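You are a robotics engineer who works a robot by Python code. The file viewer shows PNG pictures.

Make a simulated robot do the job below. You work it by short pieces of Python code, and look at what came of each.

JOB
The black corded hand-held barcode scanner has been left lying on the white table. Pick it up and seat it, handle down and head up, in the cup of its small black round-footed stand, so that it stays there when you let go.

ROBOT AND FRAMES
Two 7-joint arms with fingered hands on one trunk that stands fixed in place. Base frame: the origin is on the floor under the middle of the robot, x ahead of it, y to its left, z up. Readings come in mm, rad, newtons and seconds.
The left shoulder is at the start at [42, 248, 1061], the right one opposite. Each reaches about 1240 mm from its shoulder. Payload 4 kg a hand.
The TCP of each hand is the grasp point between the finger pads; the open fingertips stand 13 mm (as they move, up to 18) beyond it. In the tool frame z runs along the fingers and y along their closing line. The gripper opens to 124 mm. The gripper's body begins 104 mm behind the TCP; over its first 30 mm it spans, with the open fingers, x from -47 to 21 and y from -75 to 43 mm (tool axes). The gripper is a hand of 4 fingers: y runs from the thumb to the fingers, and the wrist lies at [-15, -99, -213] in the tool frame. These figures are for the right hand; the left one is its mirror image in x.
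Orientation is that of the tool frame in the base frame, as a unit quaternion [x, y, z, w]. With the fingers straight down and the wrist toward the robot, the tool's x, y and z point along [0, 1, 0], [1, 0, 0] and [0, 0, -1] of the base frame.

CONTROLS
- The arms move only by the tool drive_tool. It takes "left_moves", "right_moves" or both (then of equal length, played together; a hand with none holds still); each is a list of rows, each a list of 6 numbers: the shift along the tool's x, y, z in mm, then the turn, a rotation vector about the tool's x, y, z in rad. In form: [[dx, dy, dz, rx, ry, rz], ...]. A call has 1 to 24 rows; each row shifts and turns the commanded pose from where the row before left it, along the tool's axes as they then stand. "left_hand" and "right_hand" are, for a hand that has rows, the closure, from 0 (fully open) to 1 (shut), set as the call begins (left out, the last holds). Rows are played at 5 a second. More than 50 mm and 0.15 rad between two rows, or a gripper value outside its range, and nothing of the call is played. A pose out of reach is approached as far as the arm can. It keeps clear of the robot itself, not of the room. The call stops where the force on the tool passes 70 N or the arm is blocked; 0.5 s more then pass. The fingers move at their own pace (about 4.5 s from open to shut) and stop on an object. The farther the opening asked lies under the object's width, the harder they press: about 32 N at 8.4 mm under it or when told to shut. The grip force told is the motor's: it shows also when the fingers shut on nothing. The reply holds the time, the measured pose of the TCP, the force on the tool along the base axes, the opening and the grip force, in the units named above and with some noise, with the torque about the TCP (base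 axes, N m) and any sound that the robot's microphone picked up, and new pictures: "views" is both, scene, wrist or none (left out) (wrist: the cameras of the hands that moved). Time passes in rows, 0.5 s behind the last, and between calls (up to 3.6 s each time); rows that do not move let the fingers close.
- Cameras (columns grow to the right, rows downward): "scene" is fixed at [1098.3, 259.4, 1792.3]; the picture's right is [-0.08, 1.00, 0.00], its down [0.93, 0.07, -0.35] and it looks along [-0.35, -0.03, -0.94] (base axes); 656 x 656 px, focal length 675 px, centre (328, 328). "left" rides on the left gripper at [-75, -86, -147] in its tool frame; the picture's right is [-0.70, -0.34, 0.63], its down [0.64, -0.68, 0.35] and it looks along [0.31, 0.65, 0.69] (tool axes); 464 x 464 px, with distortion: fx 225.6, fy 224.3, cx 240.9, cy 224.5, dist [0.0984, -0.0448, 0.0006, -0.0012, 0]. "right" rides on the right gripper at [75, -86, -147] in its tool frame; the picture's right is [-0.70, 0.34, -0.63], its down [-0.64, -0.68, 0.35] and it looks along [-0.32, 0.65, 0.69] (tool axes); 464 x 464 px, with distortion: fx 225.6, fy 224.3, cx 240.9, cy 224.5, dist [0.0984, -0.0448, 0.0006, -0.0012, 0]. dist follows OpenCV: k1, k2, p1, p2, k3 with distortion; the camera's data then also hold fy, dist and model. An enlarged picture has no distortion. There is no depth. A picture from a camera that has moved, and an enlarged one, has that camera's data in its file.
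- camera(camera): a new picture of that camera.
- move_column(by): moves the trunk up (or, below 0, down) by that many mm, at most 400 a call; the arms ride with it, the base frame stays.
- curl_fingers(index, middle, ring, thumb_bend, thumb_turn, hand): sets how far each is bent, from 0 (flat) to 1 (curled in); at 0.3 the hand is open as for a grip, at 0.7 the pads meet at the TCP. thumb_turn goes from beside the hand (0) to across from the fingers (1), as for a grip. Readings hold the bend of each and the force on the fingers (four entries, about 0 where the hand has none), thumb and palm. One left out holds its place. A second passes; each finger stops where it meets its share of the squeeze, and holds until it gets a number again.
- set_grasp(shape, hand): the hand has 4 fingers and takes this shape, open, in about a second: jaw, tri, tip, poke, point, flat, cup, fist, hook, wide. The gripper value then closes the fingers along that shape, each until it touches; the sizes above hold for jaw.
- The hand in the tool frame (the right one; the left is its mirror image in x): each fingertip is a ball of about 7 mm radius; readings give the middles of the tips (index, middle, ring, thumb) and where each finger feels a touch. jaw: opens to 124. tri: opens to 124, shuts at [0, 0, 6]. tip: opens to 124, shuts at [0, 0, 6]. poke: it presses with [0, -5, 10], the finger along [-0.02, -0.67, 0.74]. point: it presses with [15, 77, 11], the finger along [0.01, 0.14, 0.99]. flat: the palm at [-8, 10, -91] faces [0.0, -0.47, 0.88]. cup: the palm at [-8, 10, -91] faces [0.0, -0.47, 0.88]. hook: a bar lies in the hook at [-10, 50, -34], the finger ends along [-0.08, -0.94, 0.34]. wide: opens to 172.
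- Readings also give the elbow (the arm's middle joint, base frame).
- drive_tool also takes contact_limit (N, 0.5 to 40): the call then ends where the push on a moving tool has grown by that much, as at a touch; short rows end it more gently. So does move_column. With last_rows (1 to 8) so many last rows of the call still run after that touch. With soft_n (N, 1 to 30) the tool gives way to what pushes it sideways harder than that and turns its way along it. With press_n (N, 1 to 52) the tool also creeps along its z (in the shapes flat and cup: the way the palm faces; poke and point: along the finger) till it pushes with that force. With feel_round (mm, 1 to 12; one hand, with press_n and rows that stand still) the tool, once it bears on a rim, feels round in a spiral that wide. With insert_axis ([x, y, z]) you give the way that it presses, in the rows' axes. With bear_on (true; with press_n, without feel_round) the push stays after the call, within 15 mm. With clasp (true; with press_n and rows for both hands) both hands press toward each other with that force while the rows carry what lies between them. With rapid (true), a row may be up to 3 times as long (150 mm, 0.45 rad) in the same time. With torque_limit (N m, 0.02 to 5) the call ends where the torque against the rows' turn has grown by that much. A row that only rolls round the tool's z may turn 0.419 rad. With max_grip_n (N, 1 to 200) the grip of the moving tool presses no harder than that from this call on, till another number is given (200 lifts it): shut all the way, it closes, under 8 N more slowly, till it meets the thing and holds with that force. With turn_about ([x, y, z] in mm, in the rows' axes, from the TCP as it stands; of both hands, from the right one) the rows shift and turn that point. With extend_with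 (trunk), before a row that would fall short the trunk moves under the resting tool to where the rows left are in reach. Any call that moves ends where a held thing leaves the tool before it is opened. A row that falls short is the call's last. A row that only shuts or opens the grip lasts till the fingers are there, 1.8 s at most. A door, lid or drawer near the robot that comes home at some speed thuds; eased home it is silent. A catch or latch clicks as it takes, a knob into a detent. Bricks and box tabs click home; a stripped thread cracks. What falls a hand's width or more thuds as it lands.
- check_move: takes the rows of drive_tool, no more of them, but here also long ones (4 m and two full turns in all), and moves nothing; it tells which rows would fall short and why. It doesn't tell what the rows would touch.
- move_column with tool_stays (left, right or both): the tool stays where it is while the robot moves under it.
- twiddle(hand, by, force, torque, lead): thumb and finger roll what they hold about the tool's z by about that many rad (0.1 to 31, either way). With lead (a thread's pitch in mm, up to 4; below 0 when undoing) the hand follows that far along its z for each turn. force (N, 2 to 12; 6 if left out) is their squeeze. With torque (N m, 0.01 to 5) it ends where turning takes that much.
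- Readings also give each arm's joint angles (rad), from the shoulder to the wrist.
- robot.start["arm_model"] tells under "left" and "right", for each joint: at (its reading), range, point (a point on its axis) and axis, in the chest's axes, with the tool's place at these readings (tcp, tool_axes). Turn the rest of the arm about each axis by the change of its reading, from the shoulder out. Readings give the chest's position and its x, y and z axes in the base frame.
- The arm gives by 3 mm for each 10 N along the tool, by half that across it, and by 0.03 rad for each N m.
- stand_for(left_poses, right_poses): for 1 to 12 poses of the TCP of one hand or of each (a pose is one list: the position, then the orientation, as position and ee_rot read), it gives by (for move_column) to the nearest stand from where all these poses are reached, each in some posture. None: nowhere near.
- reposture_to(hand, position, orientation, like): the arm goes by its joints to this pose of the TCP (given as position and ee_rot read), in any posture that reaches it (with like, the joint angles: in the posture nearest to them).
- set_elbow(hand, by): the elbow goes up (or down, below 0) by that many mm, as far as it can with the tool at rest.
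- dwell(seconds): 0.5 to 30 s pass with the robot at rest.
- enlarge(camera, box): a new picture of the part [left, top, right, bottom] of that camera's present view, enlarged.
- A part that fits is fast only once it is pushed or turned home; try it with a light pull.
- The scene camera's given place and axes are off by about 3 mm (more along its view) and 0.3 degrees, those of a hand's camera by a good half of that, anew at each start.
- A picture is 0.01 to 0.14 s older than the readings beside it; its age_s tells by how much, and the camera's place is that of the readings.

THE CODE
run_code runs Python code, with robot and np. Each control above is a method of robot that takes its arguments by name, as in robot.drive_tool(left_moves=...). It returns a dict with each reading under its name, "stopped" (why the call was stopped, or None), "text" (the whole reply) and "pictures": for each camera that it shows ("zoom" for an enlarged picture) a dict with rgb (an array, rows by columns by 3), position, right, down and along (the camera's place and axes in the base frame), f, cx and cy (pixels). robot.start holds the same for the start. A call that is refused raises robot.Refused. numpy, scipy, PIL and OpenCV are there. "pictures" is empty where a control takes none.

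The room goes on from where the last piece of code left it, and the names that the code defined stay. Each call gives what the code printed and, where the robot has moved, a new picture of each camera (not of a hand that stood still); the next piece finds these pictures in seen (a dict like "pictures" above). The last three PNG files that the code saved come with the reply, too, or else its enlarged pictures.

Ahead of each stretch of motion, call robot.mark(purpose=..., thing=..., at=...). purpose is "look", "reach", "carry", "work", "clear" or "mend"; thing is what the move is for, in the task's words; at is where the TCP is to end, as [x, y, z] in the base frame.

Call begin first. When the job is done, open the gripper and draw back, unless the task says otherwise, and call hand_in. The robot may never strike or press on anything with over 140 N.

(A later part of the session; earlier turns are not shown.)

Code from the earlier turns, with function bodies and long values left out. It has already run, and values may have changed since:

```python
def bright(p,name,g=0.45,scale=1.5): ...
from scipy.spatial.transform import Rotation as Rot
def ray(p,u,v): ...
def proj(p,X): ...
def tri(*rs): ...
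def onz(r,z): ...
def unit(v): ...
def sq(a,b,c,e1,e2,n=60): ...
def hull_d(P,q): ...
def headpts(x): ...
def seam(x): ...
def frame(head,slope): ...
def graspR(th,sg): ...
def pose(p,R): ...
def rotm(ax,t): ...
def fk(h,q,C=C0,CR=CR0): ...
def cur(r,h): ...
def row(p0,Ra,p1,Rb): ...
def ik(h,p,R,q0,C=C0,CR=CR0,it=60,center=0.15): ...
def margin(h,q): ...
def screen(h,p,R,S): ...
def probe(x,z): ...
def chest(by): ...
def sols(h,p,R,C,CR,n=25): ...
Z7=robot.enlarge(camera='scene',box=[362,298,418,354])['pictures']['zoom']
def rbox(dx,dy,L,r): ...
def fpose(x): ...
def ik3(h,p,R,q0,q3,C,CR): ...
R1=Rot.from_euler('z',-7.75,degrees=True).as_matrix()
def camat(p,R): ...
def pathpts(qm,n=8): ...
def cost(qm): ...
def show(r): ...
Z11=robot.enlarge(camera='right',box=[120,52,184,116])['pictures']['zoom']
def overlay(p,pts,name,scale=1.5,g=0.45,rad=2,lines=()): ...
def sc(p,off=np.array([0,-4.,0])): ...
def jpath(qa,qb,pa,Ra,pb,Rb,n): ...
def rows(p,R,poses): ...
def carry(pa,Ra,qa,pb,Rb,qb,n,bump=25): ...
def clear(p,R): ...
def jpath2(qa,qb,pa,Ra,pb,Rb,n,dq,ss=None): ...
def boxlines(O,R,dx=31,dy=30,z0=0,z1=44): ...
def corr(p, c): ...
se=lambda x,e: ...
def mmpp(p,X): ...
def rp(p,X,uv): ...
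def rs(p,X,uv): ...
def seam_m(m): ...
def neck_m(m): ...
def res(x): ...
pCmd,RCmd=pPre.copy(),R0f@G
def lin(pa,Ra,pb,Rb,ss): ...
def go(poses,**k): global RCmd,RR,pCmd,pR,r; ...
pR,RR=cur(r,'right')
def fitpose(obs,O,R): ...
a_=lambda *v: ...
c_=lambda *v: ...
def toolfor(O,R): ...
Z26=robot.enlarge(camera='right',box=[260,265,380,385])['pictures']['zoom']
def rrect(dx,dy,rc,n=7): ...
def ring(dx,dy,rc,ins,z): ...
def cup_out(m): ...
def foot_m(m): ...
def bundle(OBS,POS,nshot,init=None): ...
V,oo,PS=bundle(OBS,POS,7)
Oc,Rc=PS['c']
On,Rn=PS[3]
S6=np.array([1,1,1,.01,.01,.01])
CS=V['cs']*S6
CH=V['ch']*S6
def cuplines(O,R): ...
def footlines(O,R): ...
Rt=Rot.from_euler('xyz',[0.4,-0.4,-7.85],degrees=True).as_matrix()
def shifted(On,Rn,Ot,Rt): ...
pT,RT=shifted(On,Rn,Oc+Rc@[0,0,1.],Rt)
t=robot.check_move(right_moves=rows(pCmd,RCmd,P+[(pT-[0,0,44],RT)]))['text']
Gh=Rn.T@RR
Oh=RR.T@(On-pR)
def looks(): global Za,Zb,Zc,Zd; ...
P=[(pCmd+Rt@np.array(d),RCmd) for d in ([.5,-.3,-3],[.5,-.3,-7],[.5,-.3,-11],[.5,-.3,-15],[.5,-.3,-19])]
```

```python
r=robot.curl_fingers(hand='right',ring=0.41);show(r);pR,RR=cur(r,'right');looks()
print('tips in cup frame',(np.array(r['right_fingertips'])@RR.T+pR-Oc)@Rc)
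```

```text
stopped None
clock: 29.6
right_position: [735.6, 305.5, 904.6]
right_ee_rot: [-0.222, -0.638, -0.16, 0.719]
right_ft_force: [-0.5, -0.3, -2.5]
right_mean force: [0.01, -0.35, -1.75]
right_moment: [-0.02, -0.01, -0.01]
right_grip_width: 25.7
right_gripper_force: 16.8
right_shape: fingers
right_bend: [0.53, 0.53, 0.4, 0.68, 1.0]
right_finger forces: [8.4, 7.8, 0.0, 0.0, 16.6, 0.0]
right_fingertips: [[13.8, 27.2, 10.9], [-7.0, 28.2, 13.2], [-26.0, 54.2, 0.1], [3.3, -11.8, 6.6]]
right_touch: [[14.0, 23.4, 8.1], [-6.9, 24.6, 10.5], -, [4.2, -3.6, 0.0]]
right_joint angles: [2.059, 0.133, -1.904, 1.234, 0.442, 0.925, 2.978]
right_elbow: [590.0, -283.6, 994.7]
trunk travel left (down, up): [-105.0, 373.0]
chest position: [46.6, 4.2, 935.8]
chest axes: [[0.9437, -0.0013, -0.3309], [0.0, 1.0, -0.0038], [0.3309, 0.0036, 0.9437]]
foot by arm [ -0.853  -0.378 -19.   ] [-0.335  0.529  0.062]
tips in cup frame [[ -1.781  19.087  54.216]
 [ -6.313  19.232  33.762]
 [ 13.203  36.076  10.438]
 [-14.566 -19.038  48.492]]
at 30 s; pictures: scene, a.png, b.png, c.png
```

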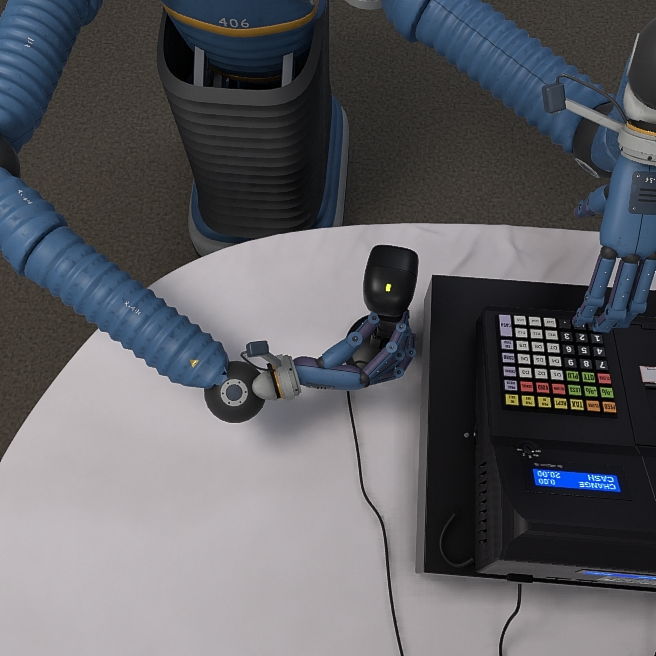

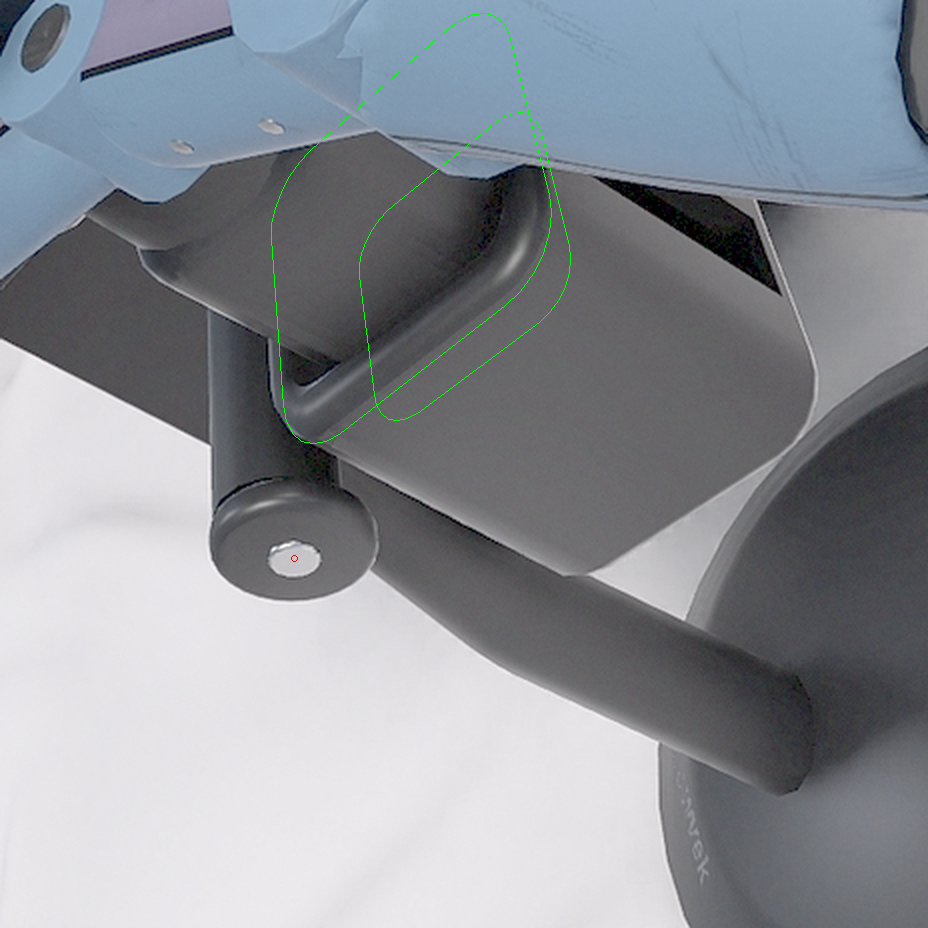

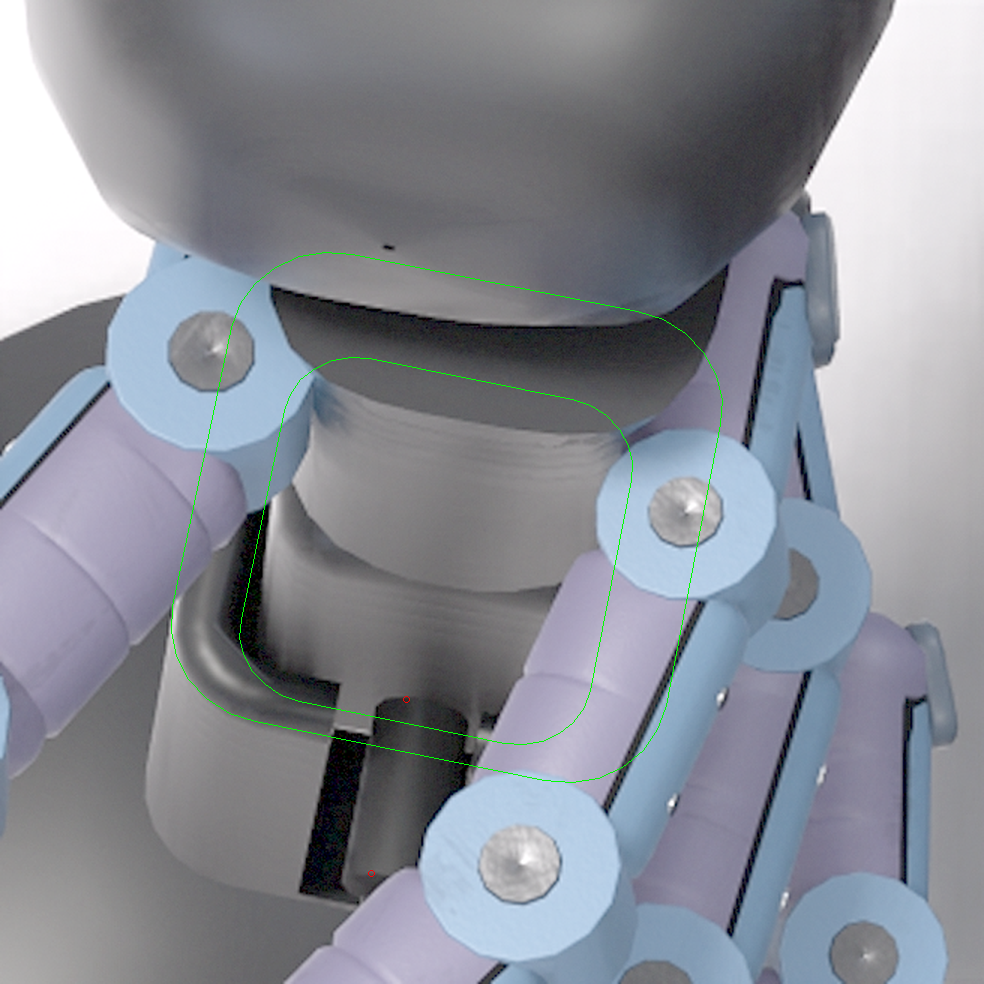

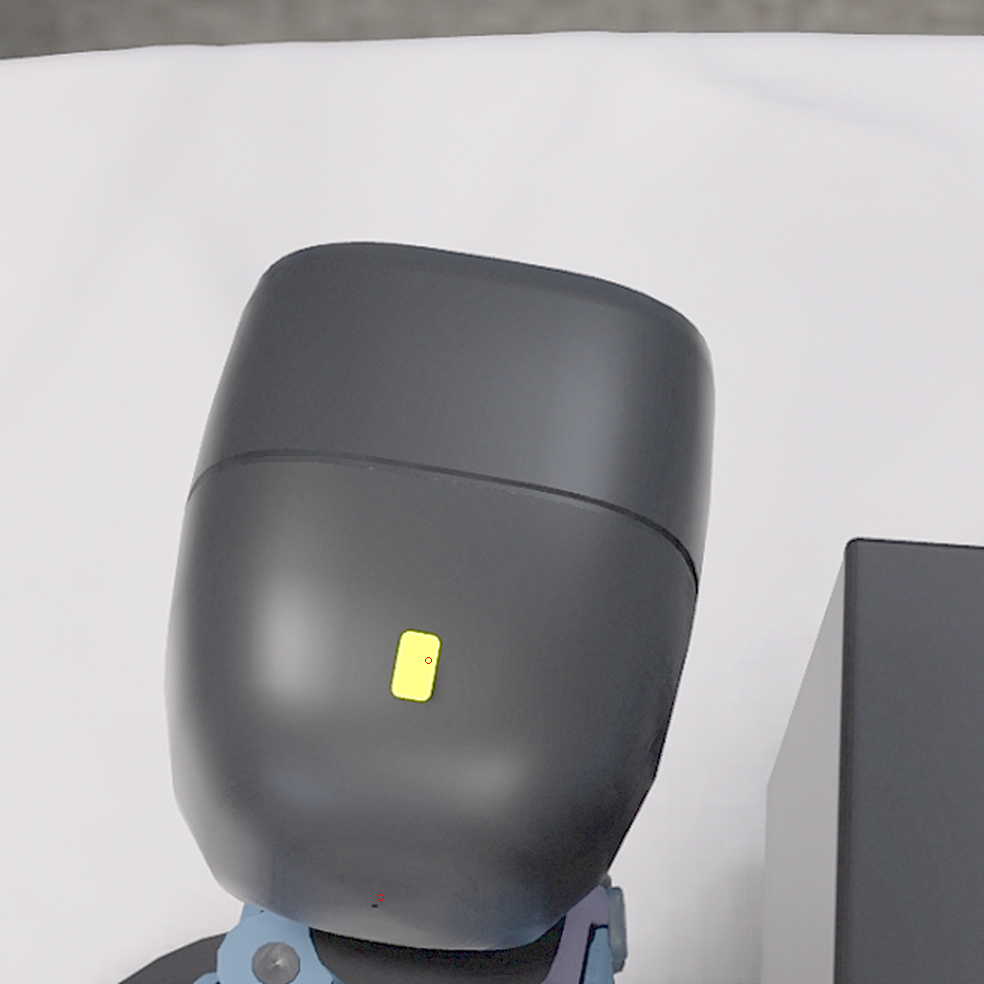

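```python
robot.mark(purpose='carry',thing='barcode scanner',at=[float(v) for v in pCmd-[0,0,21]])
P=[(pCmd+Rt@np.array([0.1,-.9,-d]),RCmd) for d in (3,7,11,14,16.5,18,19.5,21,22,23,24)]
go(P,contact_limit=4);looks()
print('tips in cup frame',(np.array(r['right_fingertips'])@RR.T+pR-Oc)@Rc)
```

```text
stopped None
clock: 32.1
right_position: [736.7, 304.6, 881.4]
right_ee_rot: [-0.222, -0.639, -0.16, 0.719]
right_ft_force: [0.1, 0.0, 1.6]
right_moment: [0.03, -0.05, -0.02]
right_grip_width: 25.1
right_gripper_force: 15.5
right_shape: fingers
right_bend: [0.53, 0.53, 0.4, 0.68, 1.0]
right_finger forces: [8.5, 7.5, 0.0, 0.1, 15.9, 0.1]
right_fingertips: [[13.8, 27.2, 10.9], [-7.0, 28.2, 13.2], [-26.0, 54.2, 0.1], [3.9, -10.2, 6.9]]
right_touch: [[15.0, 24.9, 6.7], [-6.2, 23.6, 11.4], -, [5.0, -3.2, 0.1]]
right_joint angles: [2.03, 0.129, -1.908, 1.225, 0.433, 0.929, 2.957]
right_elbow: [594.2, -279.9, 978.9]
right joints allow a turn about the tool's z of: [0.349, -1.92]
trunk travel left (down, up): [-105.0, 373.0]
chest position: [46.4, 4.2, 935.9]
chest axes: [[0.9438, -0.0012, -0.3306], [0.0, 1.0, -0.0037], [0.3306, 0.0035, 0.9438]]
err [ 1.083 -0.849 -1.092] [-0.003 -0.002  0.004]
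foot by arm [  0.191  -1.371 -42.199] [-0.342  0.445  0.089]
tips in cup frame [[ -0.854  18.102  31.014]
 [ -5.356  18.242  10.553]
 [ 14.186  35.092 -12.745]
 [-13.178 -18.402  25.689]]
at 32 s; pictures: scene, right, a.png, b.png, c.png
```

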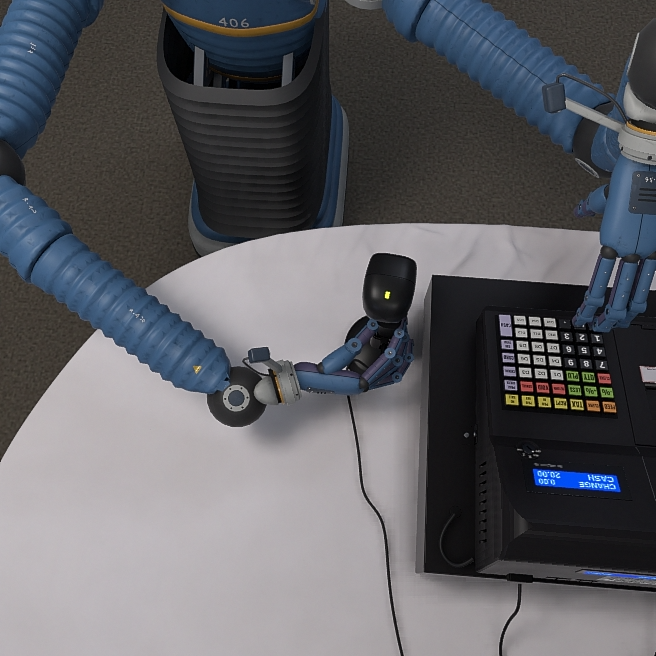

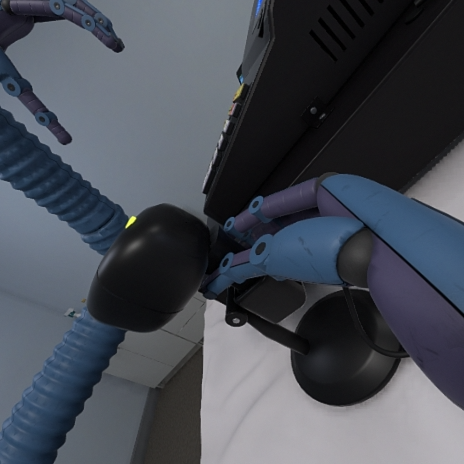

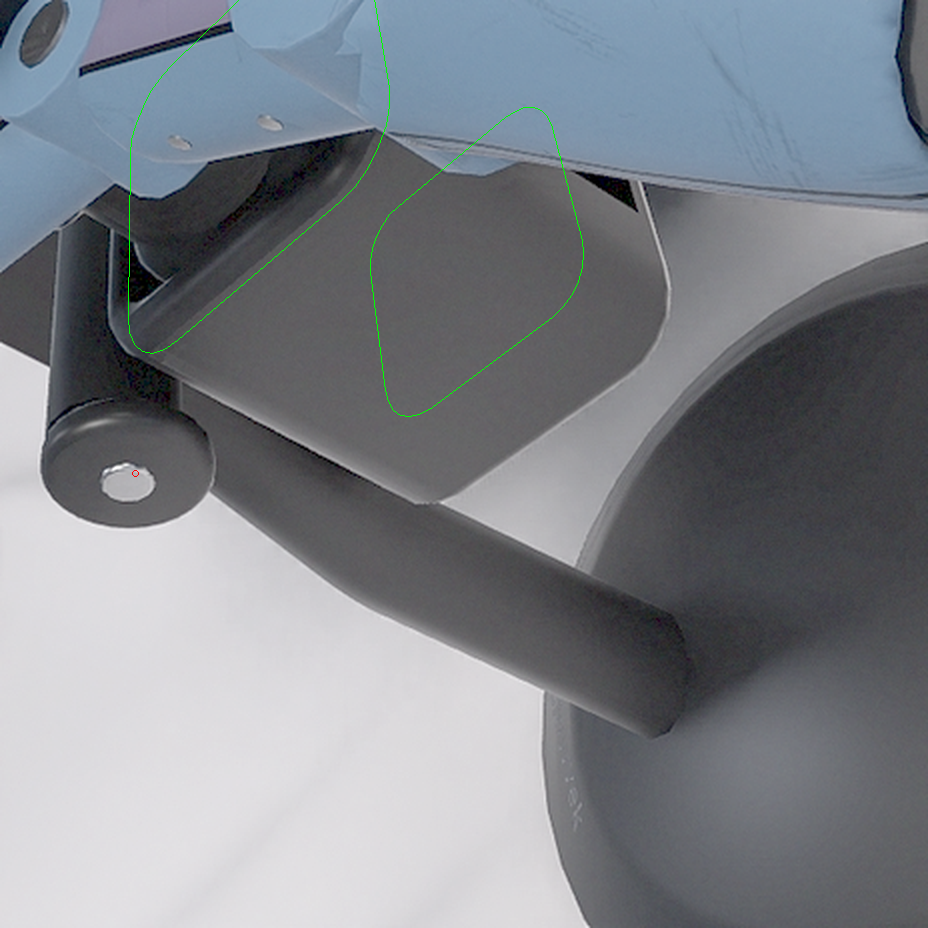

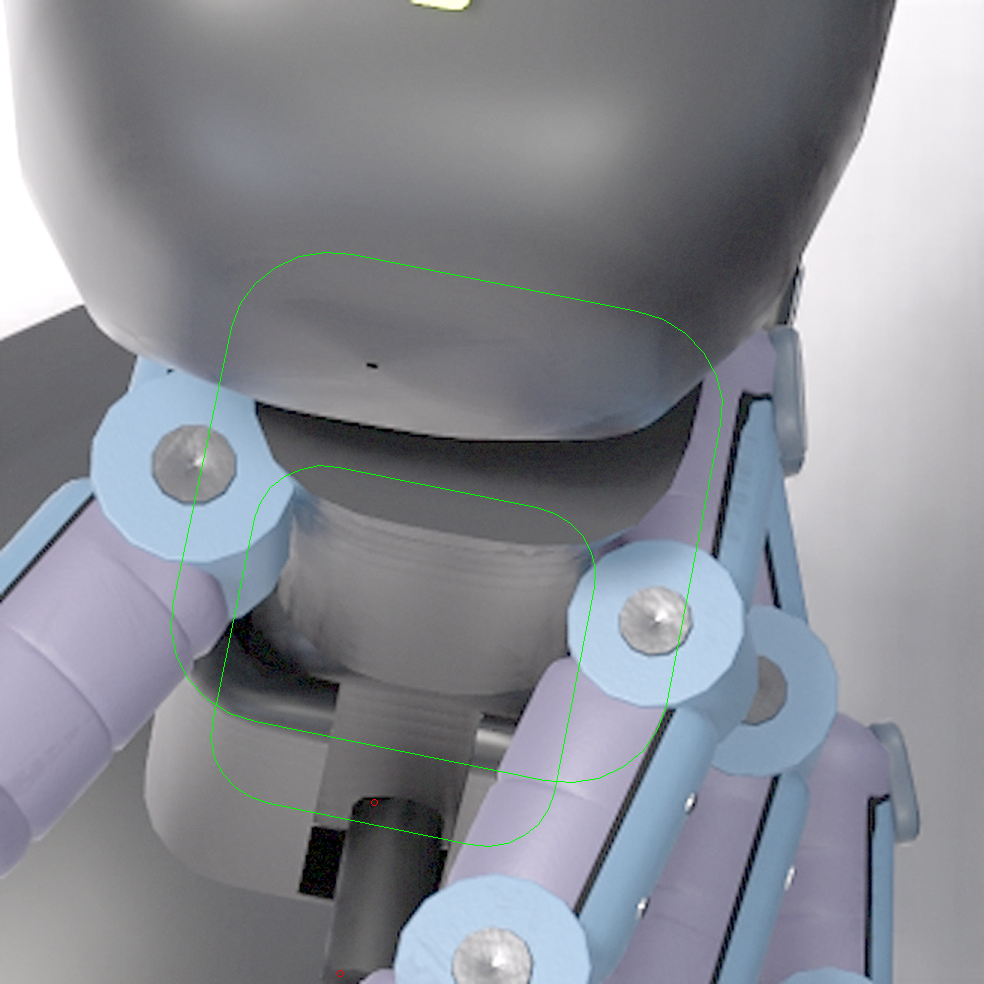

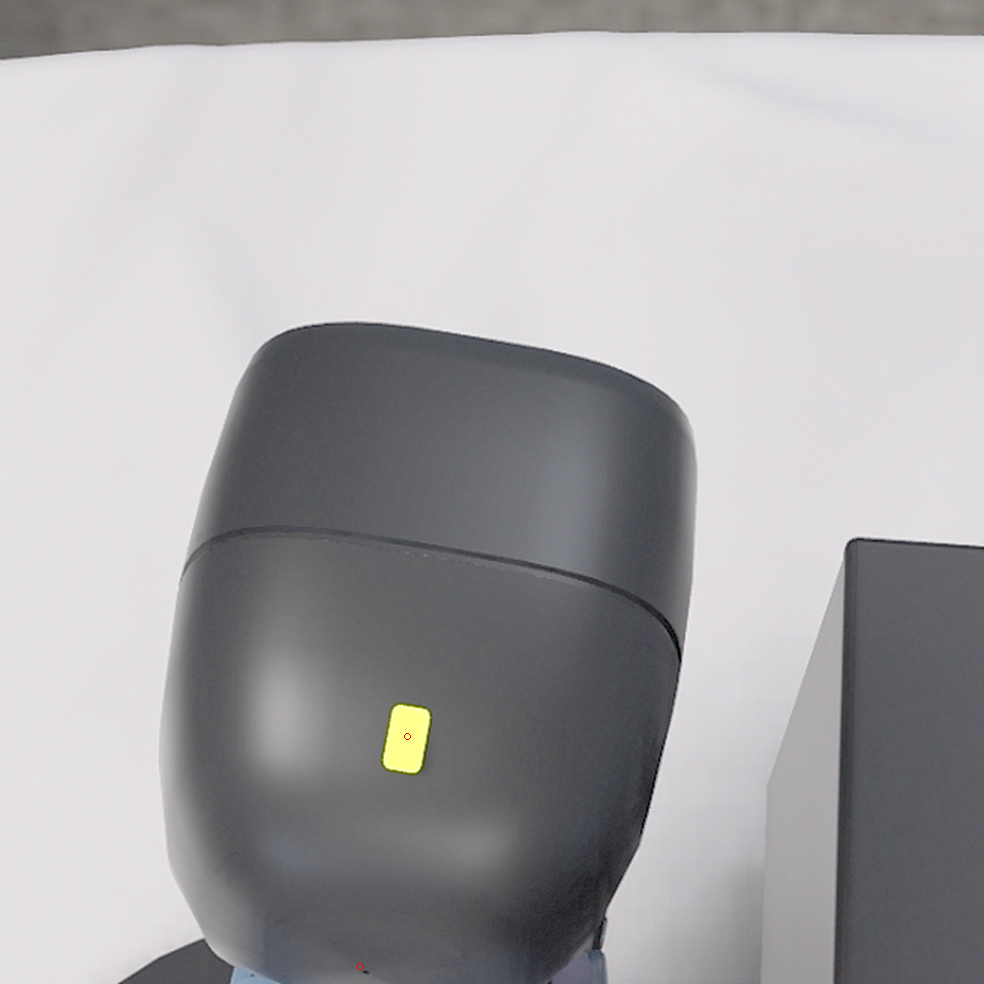

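```python
Pout=[(pCmd+R1@np.array(d,float),RCmd) for d in ((6,-.5,0),(18,-2,1),(35,-5,4),(55,-10,14),(73,-21,30),(87,-38,50),(97,-60,69),(103,-84,85),(105,-102,95),(105,-110,98))]
print(robot.check_move(right_moves=rows(pCmd,RCmd,Pout))['text'])
robot.mark(purpose='clear',thing='barcode scanner',at=[float(v) for v in Pout[-1][0]])
r=robot.curl_fingers(hand='right',index=0.41,middle=0.41,thumb_bend=0.55);show(r);pR,RR=cur(r,'right');looks()
print('tips in cup frame',(np.array(r['right_fingertips'])@RR.T+pR-Oc)@Rc)
```

```text
every row is in reach
right fingertips at the last pose, as now bent (base frame): [[833.0, 212.0, 991.0], [827.0, 213.0, 971.0], [850.0, 226.0, 948.0], [815.0, 176.0, 985.0]]
stopped None
clock: 33.3
right_position: [737.6, 304.3, 881.3]
right_ee_rot: [-0.222, -0.638, -0.16, 0.72]
right_ft_force: [-0.4, -0.1, 0.3]
right_mean force: [0.06, -0.15, 0.35]
right_moment: [-0.02, 0.01, 0.02]
right_grip_width: 67.1
right_gripper_force: 0.1
right_shape: fingers
right_bend: [0.41, 0.41, 0.41, 0.56, 1.0]
right_finger forces: [0.0, 0.0, 0.0, 0.0, 0.0, 0.0]
right_fingertips: [[9.4, 50.8, 5.9], [-8.6, 52.0, 5.8], [-25.9, 52.8, -0.1], [-0.4, -29.9, 6.9]]
right_joint angles: [2.03, 0.129, -1.908, 1.225, 0.433, 0.929, 2.957]
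right_elbow: [594.2, -279.9, 978.9]
trunk travel left (down, up): [-105.0, 373.0]
chest position: [46.5, 4.2, 935.8]
chest axes: [[0.9437, -0.0012, -0.3308], [0.0, 1.0, -0.0037], [0.3308, 0.0035, 0.9437]]
foot by arm [  0.951  -1.523 -42.313] [-0.32   0.605  0.08 ]
tips in cup frame [[ 13.289  37.05   23.044]
 [ 11.376  36.639   5.11 ]
 [ 14.682  33.579 -12.623]
 [-20.526 -36.878  23.912]]
at 33 s; pictures: scene, right, a.png, b.png, c.png
```

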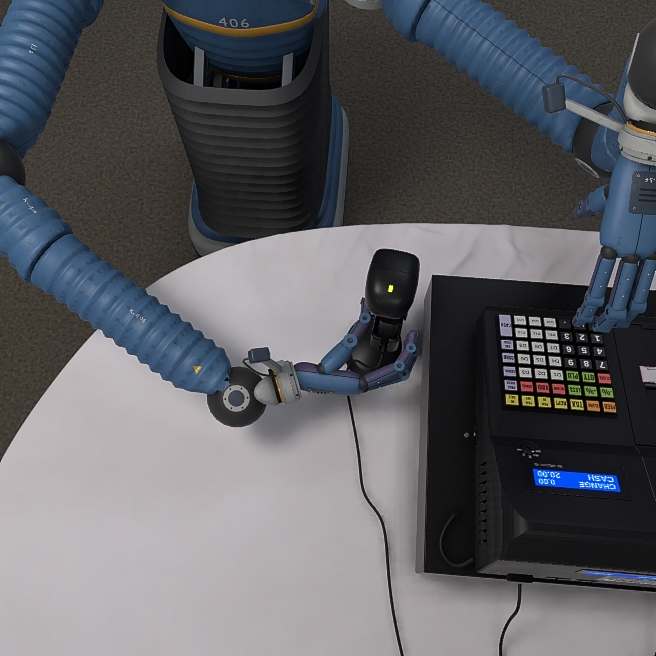

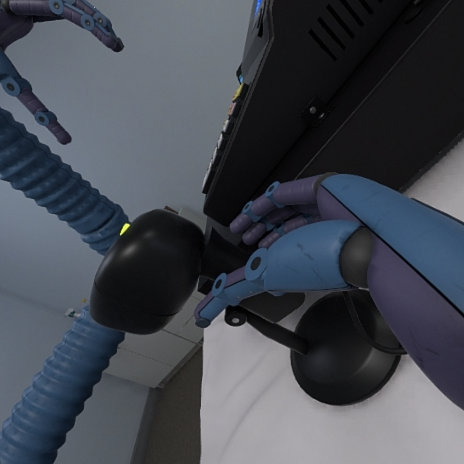

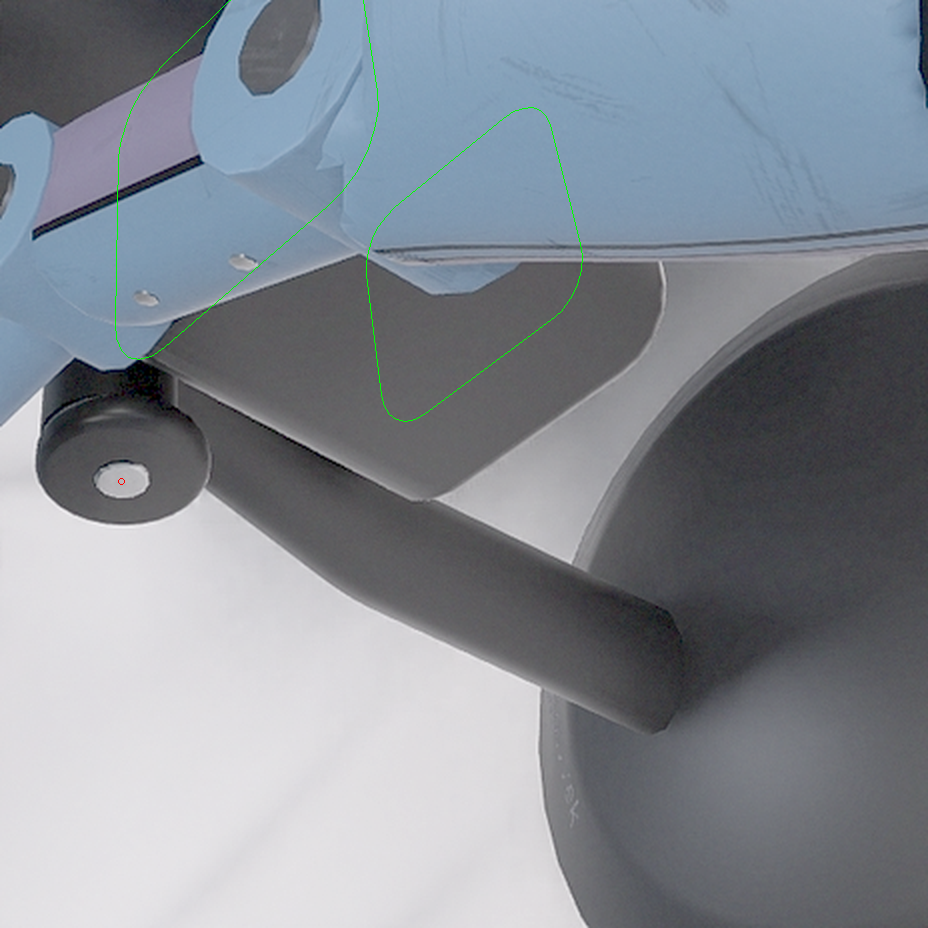

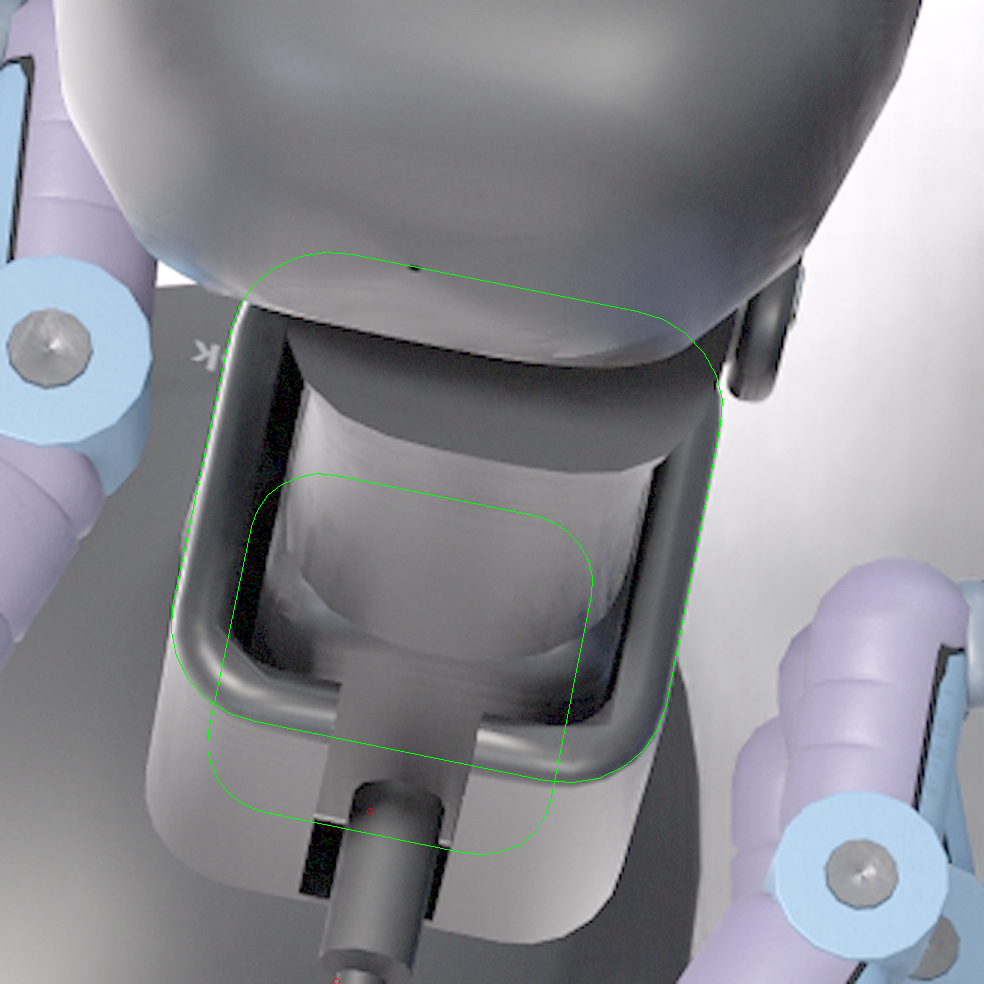

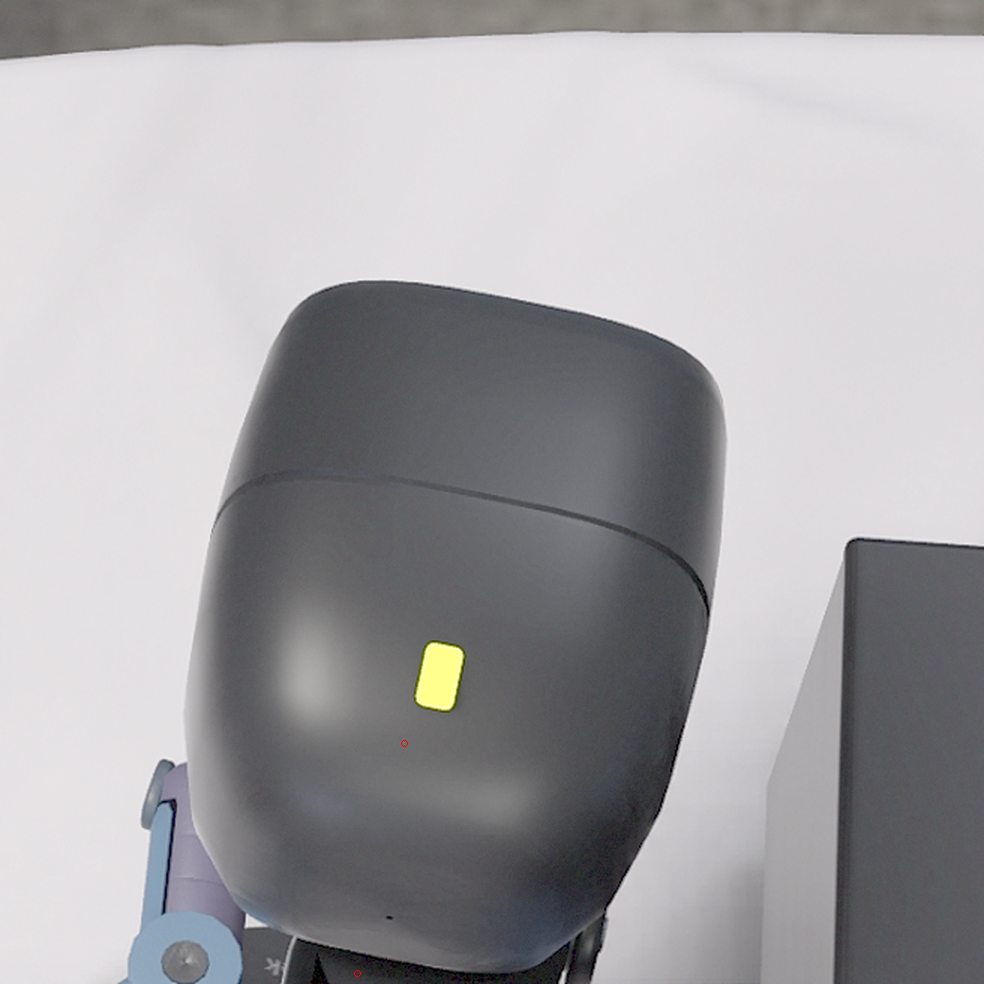

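```python
robot.mark(purpose='clear',thing='barcode scanner',at=[float(v) for v in Pout[-1][0]])
go(Pout[:4])
if not r['stopped']: go(Pout[4:],right_hand=0.0)
Ze=robot.enlarge(camera='scene',box=[346,220,446,320])['pictures']['zoom'];bright(Ze,'a.png')
Zf=robot.enlarge(camera='scene',box=[295,235,475,415])['pictures']['zoom'];bright(Zf,'b.png')
Zg=robot.enlarge(camera='right',box=[150,190,350,390])['pictures']['zoom'];bright(Zg,'c.png',scale=2)
```

```text
stopped None
clock: 34.7
right_position: [789.3, 287.6, 895.1]
right_ee_rot: [-0.222, -0.638, -0.16, 0.719]
right_ft_force: [-0.2, -0.3, -0.3]
right_moment: [-0.01, -0.02, 0.01]
right_grip_width: 67.8
right_gripper_force: 0.0
right_shape: fingers
right_bend: [0.41, 0.41, 0.41, 0.56, 1.0]
right_finger forces: [0.0, 0.0, 0.0, 0.1, 0.0, 0.0]
right_fingertips: [[8.4, 52.6, 5.2], [-8.6, 52.0, 5.8], [-25.9, 52.8, -0.1], [-0.4, -29.9, 6.9]]
right_joint angles: [2.037, 0.089, -1.941, 1.056, 0.442, 1.058, 3.004]
right_elbow: [593.8, -260.8, 985.9]
right joints allow a turn about the tool's z of: [0.0, -1.571]
trunk travel left (down, up): [-105.0, 373.0]
chest position: [45.4, 2.7, 937.3]
chest axes: [[0.944, -0.0012, -0.33], [0.0, 1.0, -0.0037], [0.33, 0.0035, 0.944]]
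err [ 0.533 -0.524 -1.392] [-0.003 -0.001  0.004]
stopped None
clock: 36.4
right_position: [824.8, 183.7, 979.6]
right_ee_rot: [-0.222, -0.639, -0.16, 0.719]
right_ft_force: [-0.3, -0.1, -0.1]
right_moment: [0.03, 0.01, 0.02]
right_grip_width: 116.0
right_gripper_force: 0.1
right_shape: jaw
right_bend: [0.3, 0.3, 0.3, 0.2, 0.98]
right_finger forces: [0.0, 0.1, 0.0, 0.0, 0.0, 0.0]
right_fingertips: [[8.3, 68.8, 4.5], [-8.8, 69.3, 5.0], [-26.5, 68.6, -0.2], [0.7, -69.5, 1.1]]
right_joint angles: [2.224, 0.168, -2.142, 1.054, 0.639, 1.236, 3.005]
right_elbow: [573.1, -303.1, 1070.3]
right joints allow a turn about the tool's z of: [0.0, -1.745]
trunk travel left (down, up): [-105.0, 373.0]
chest position: [45.7, 2.0, 935.2]
chest axes: [[0.9433, -0.001, -0.3318], [-0.0001, 1.0, -0.0032], [0.3318, 0.0031, 0.9433]]
err [-0.025  1.405 -0.892] [-0.003 -0.002  0.004]
at 39 s; pictures: scene, right, a.png, b.png, c.png
```

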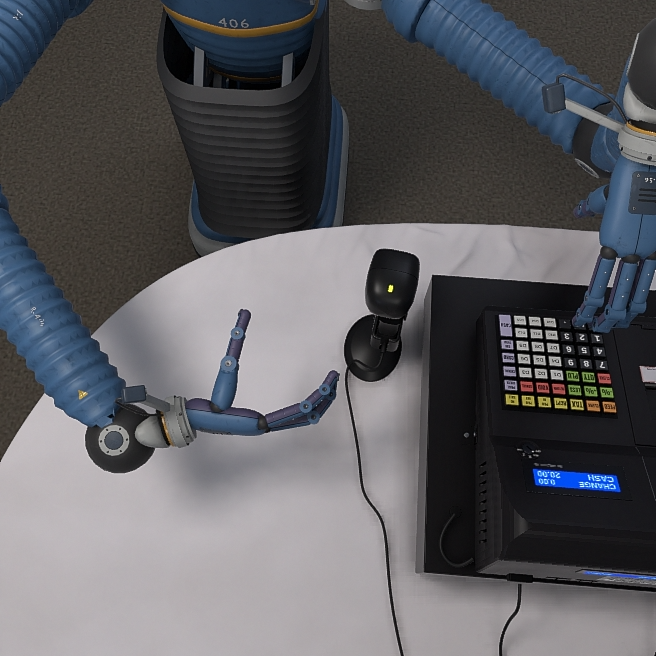

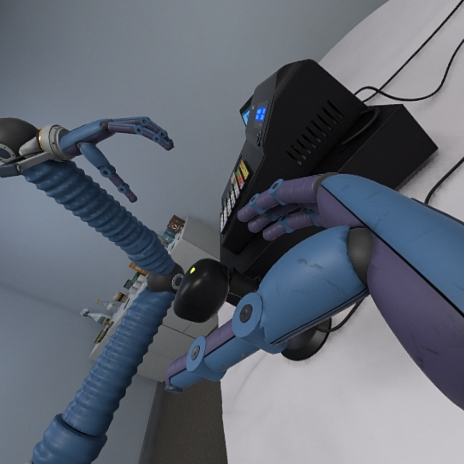

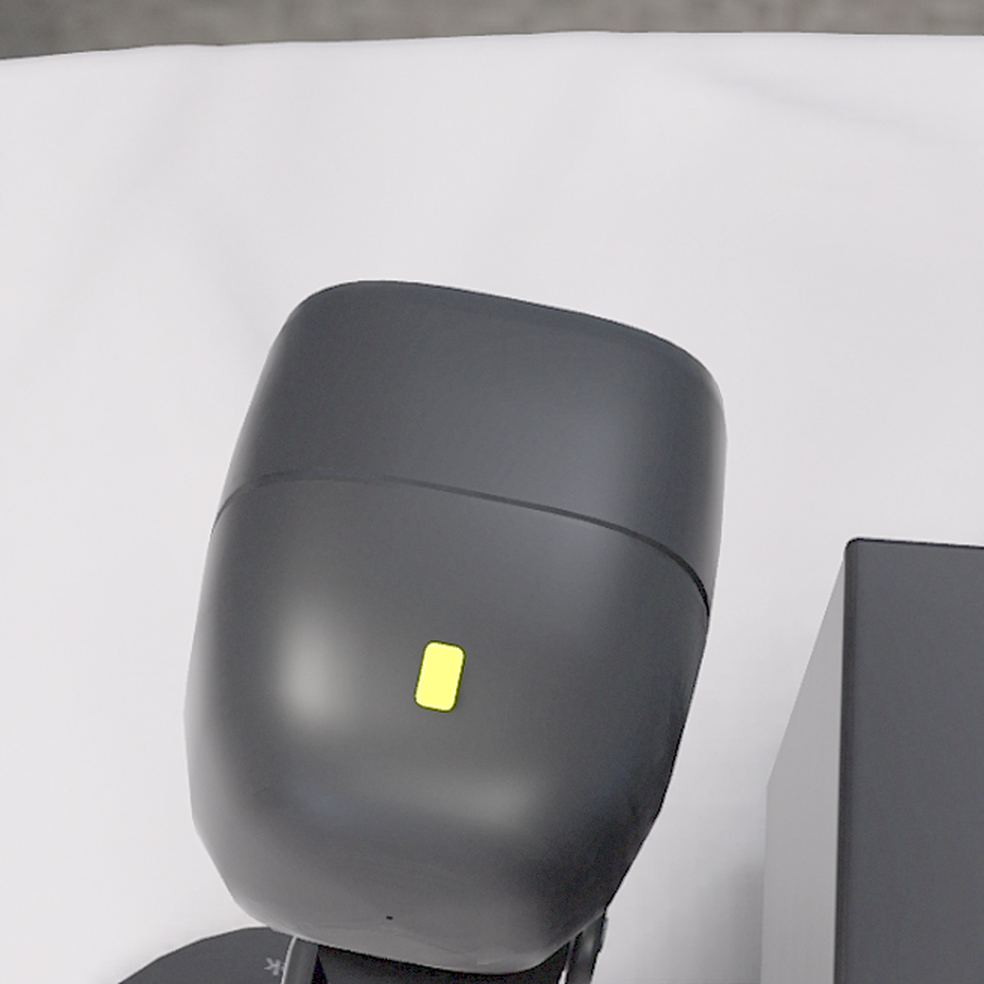

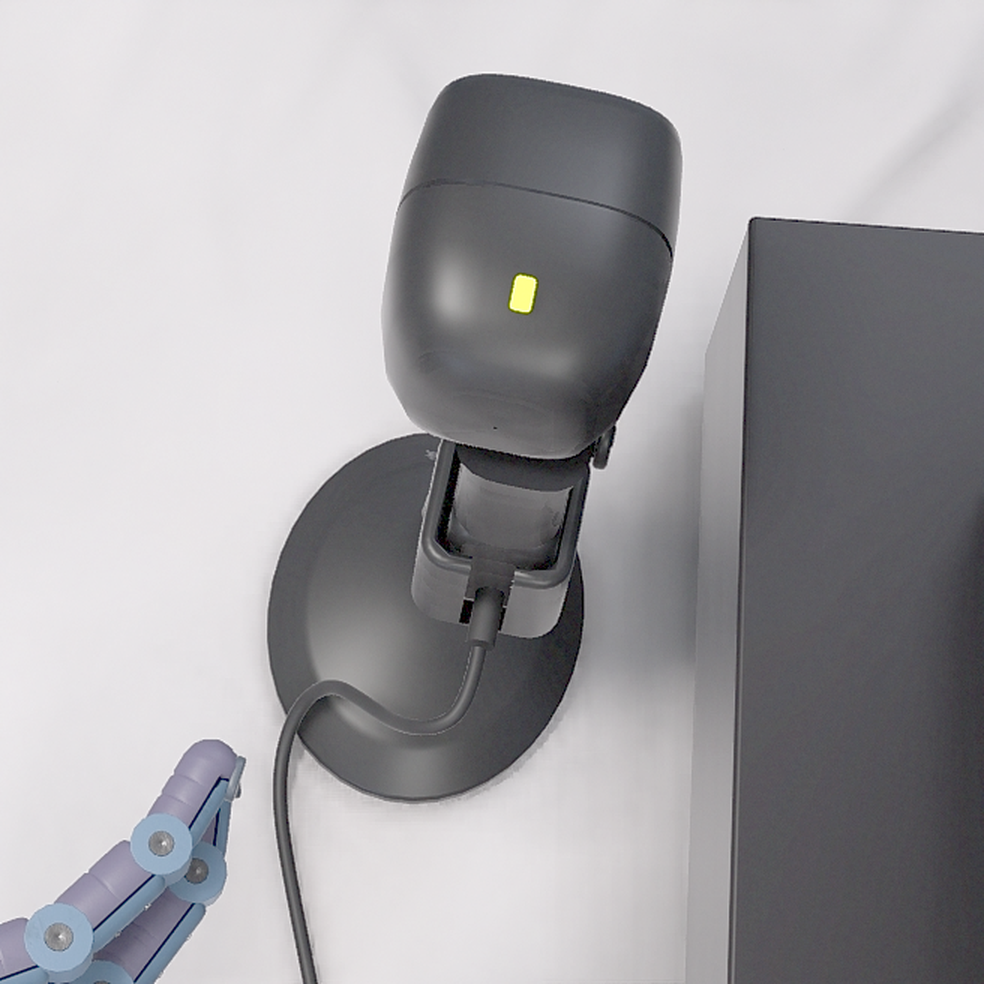

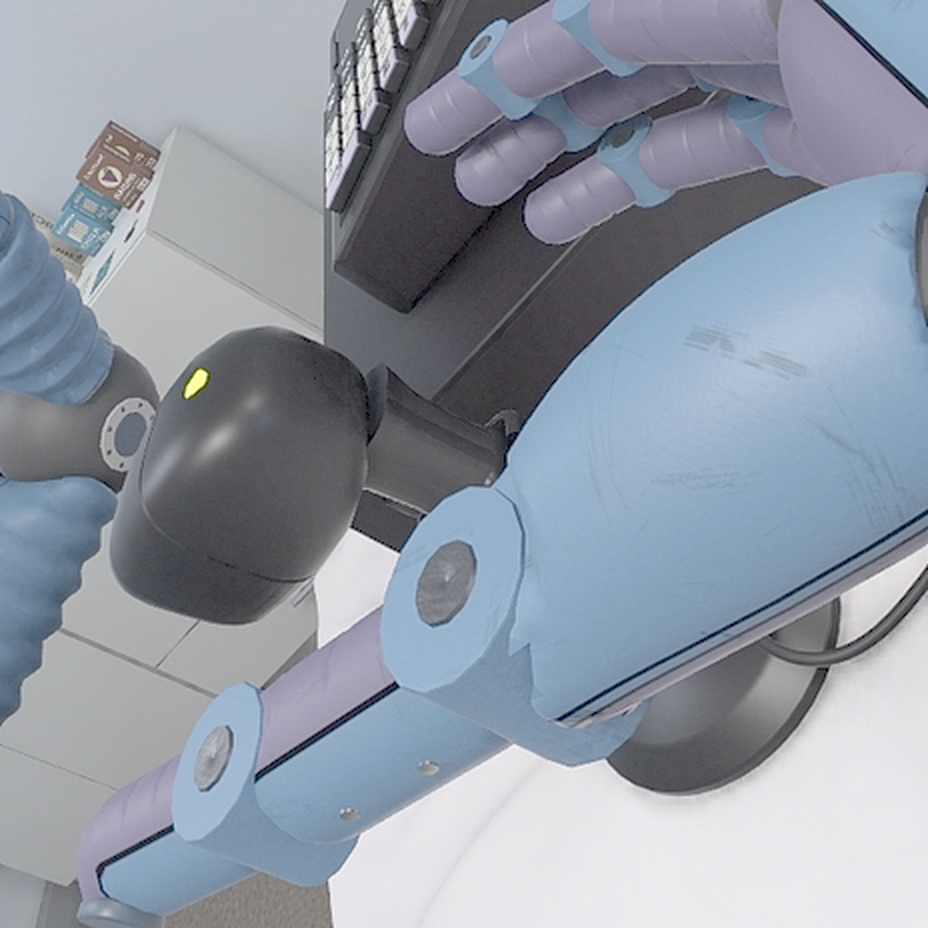

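Request:
hand_in()

```text
Handed in.
```

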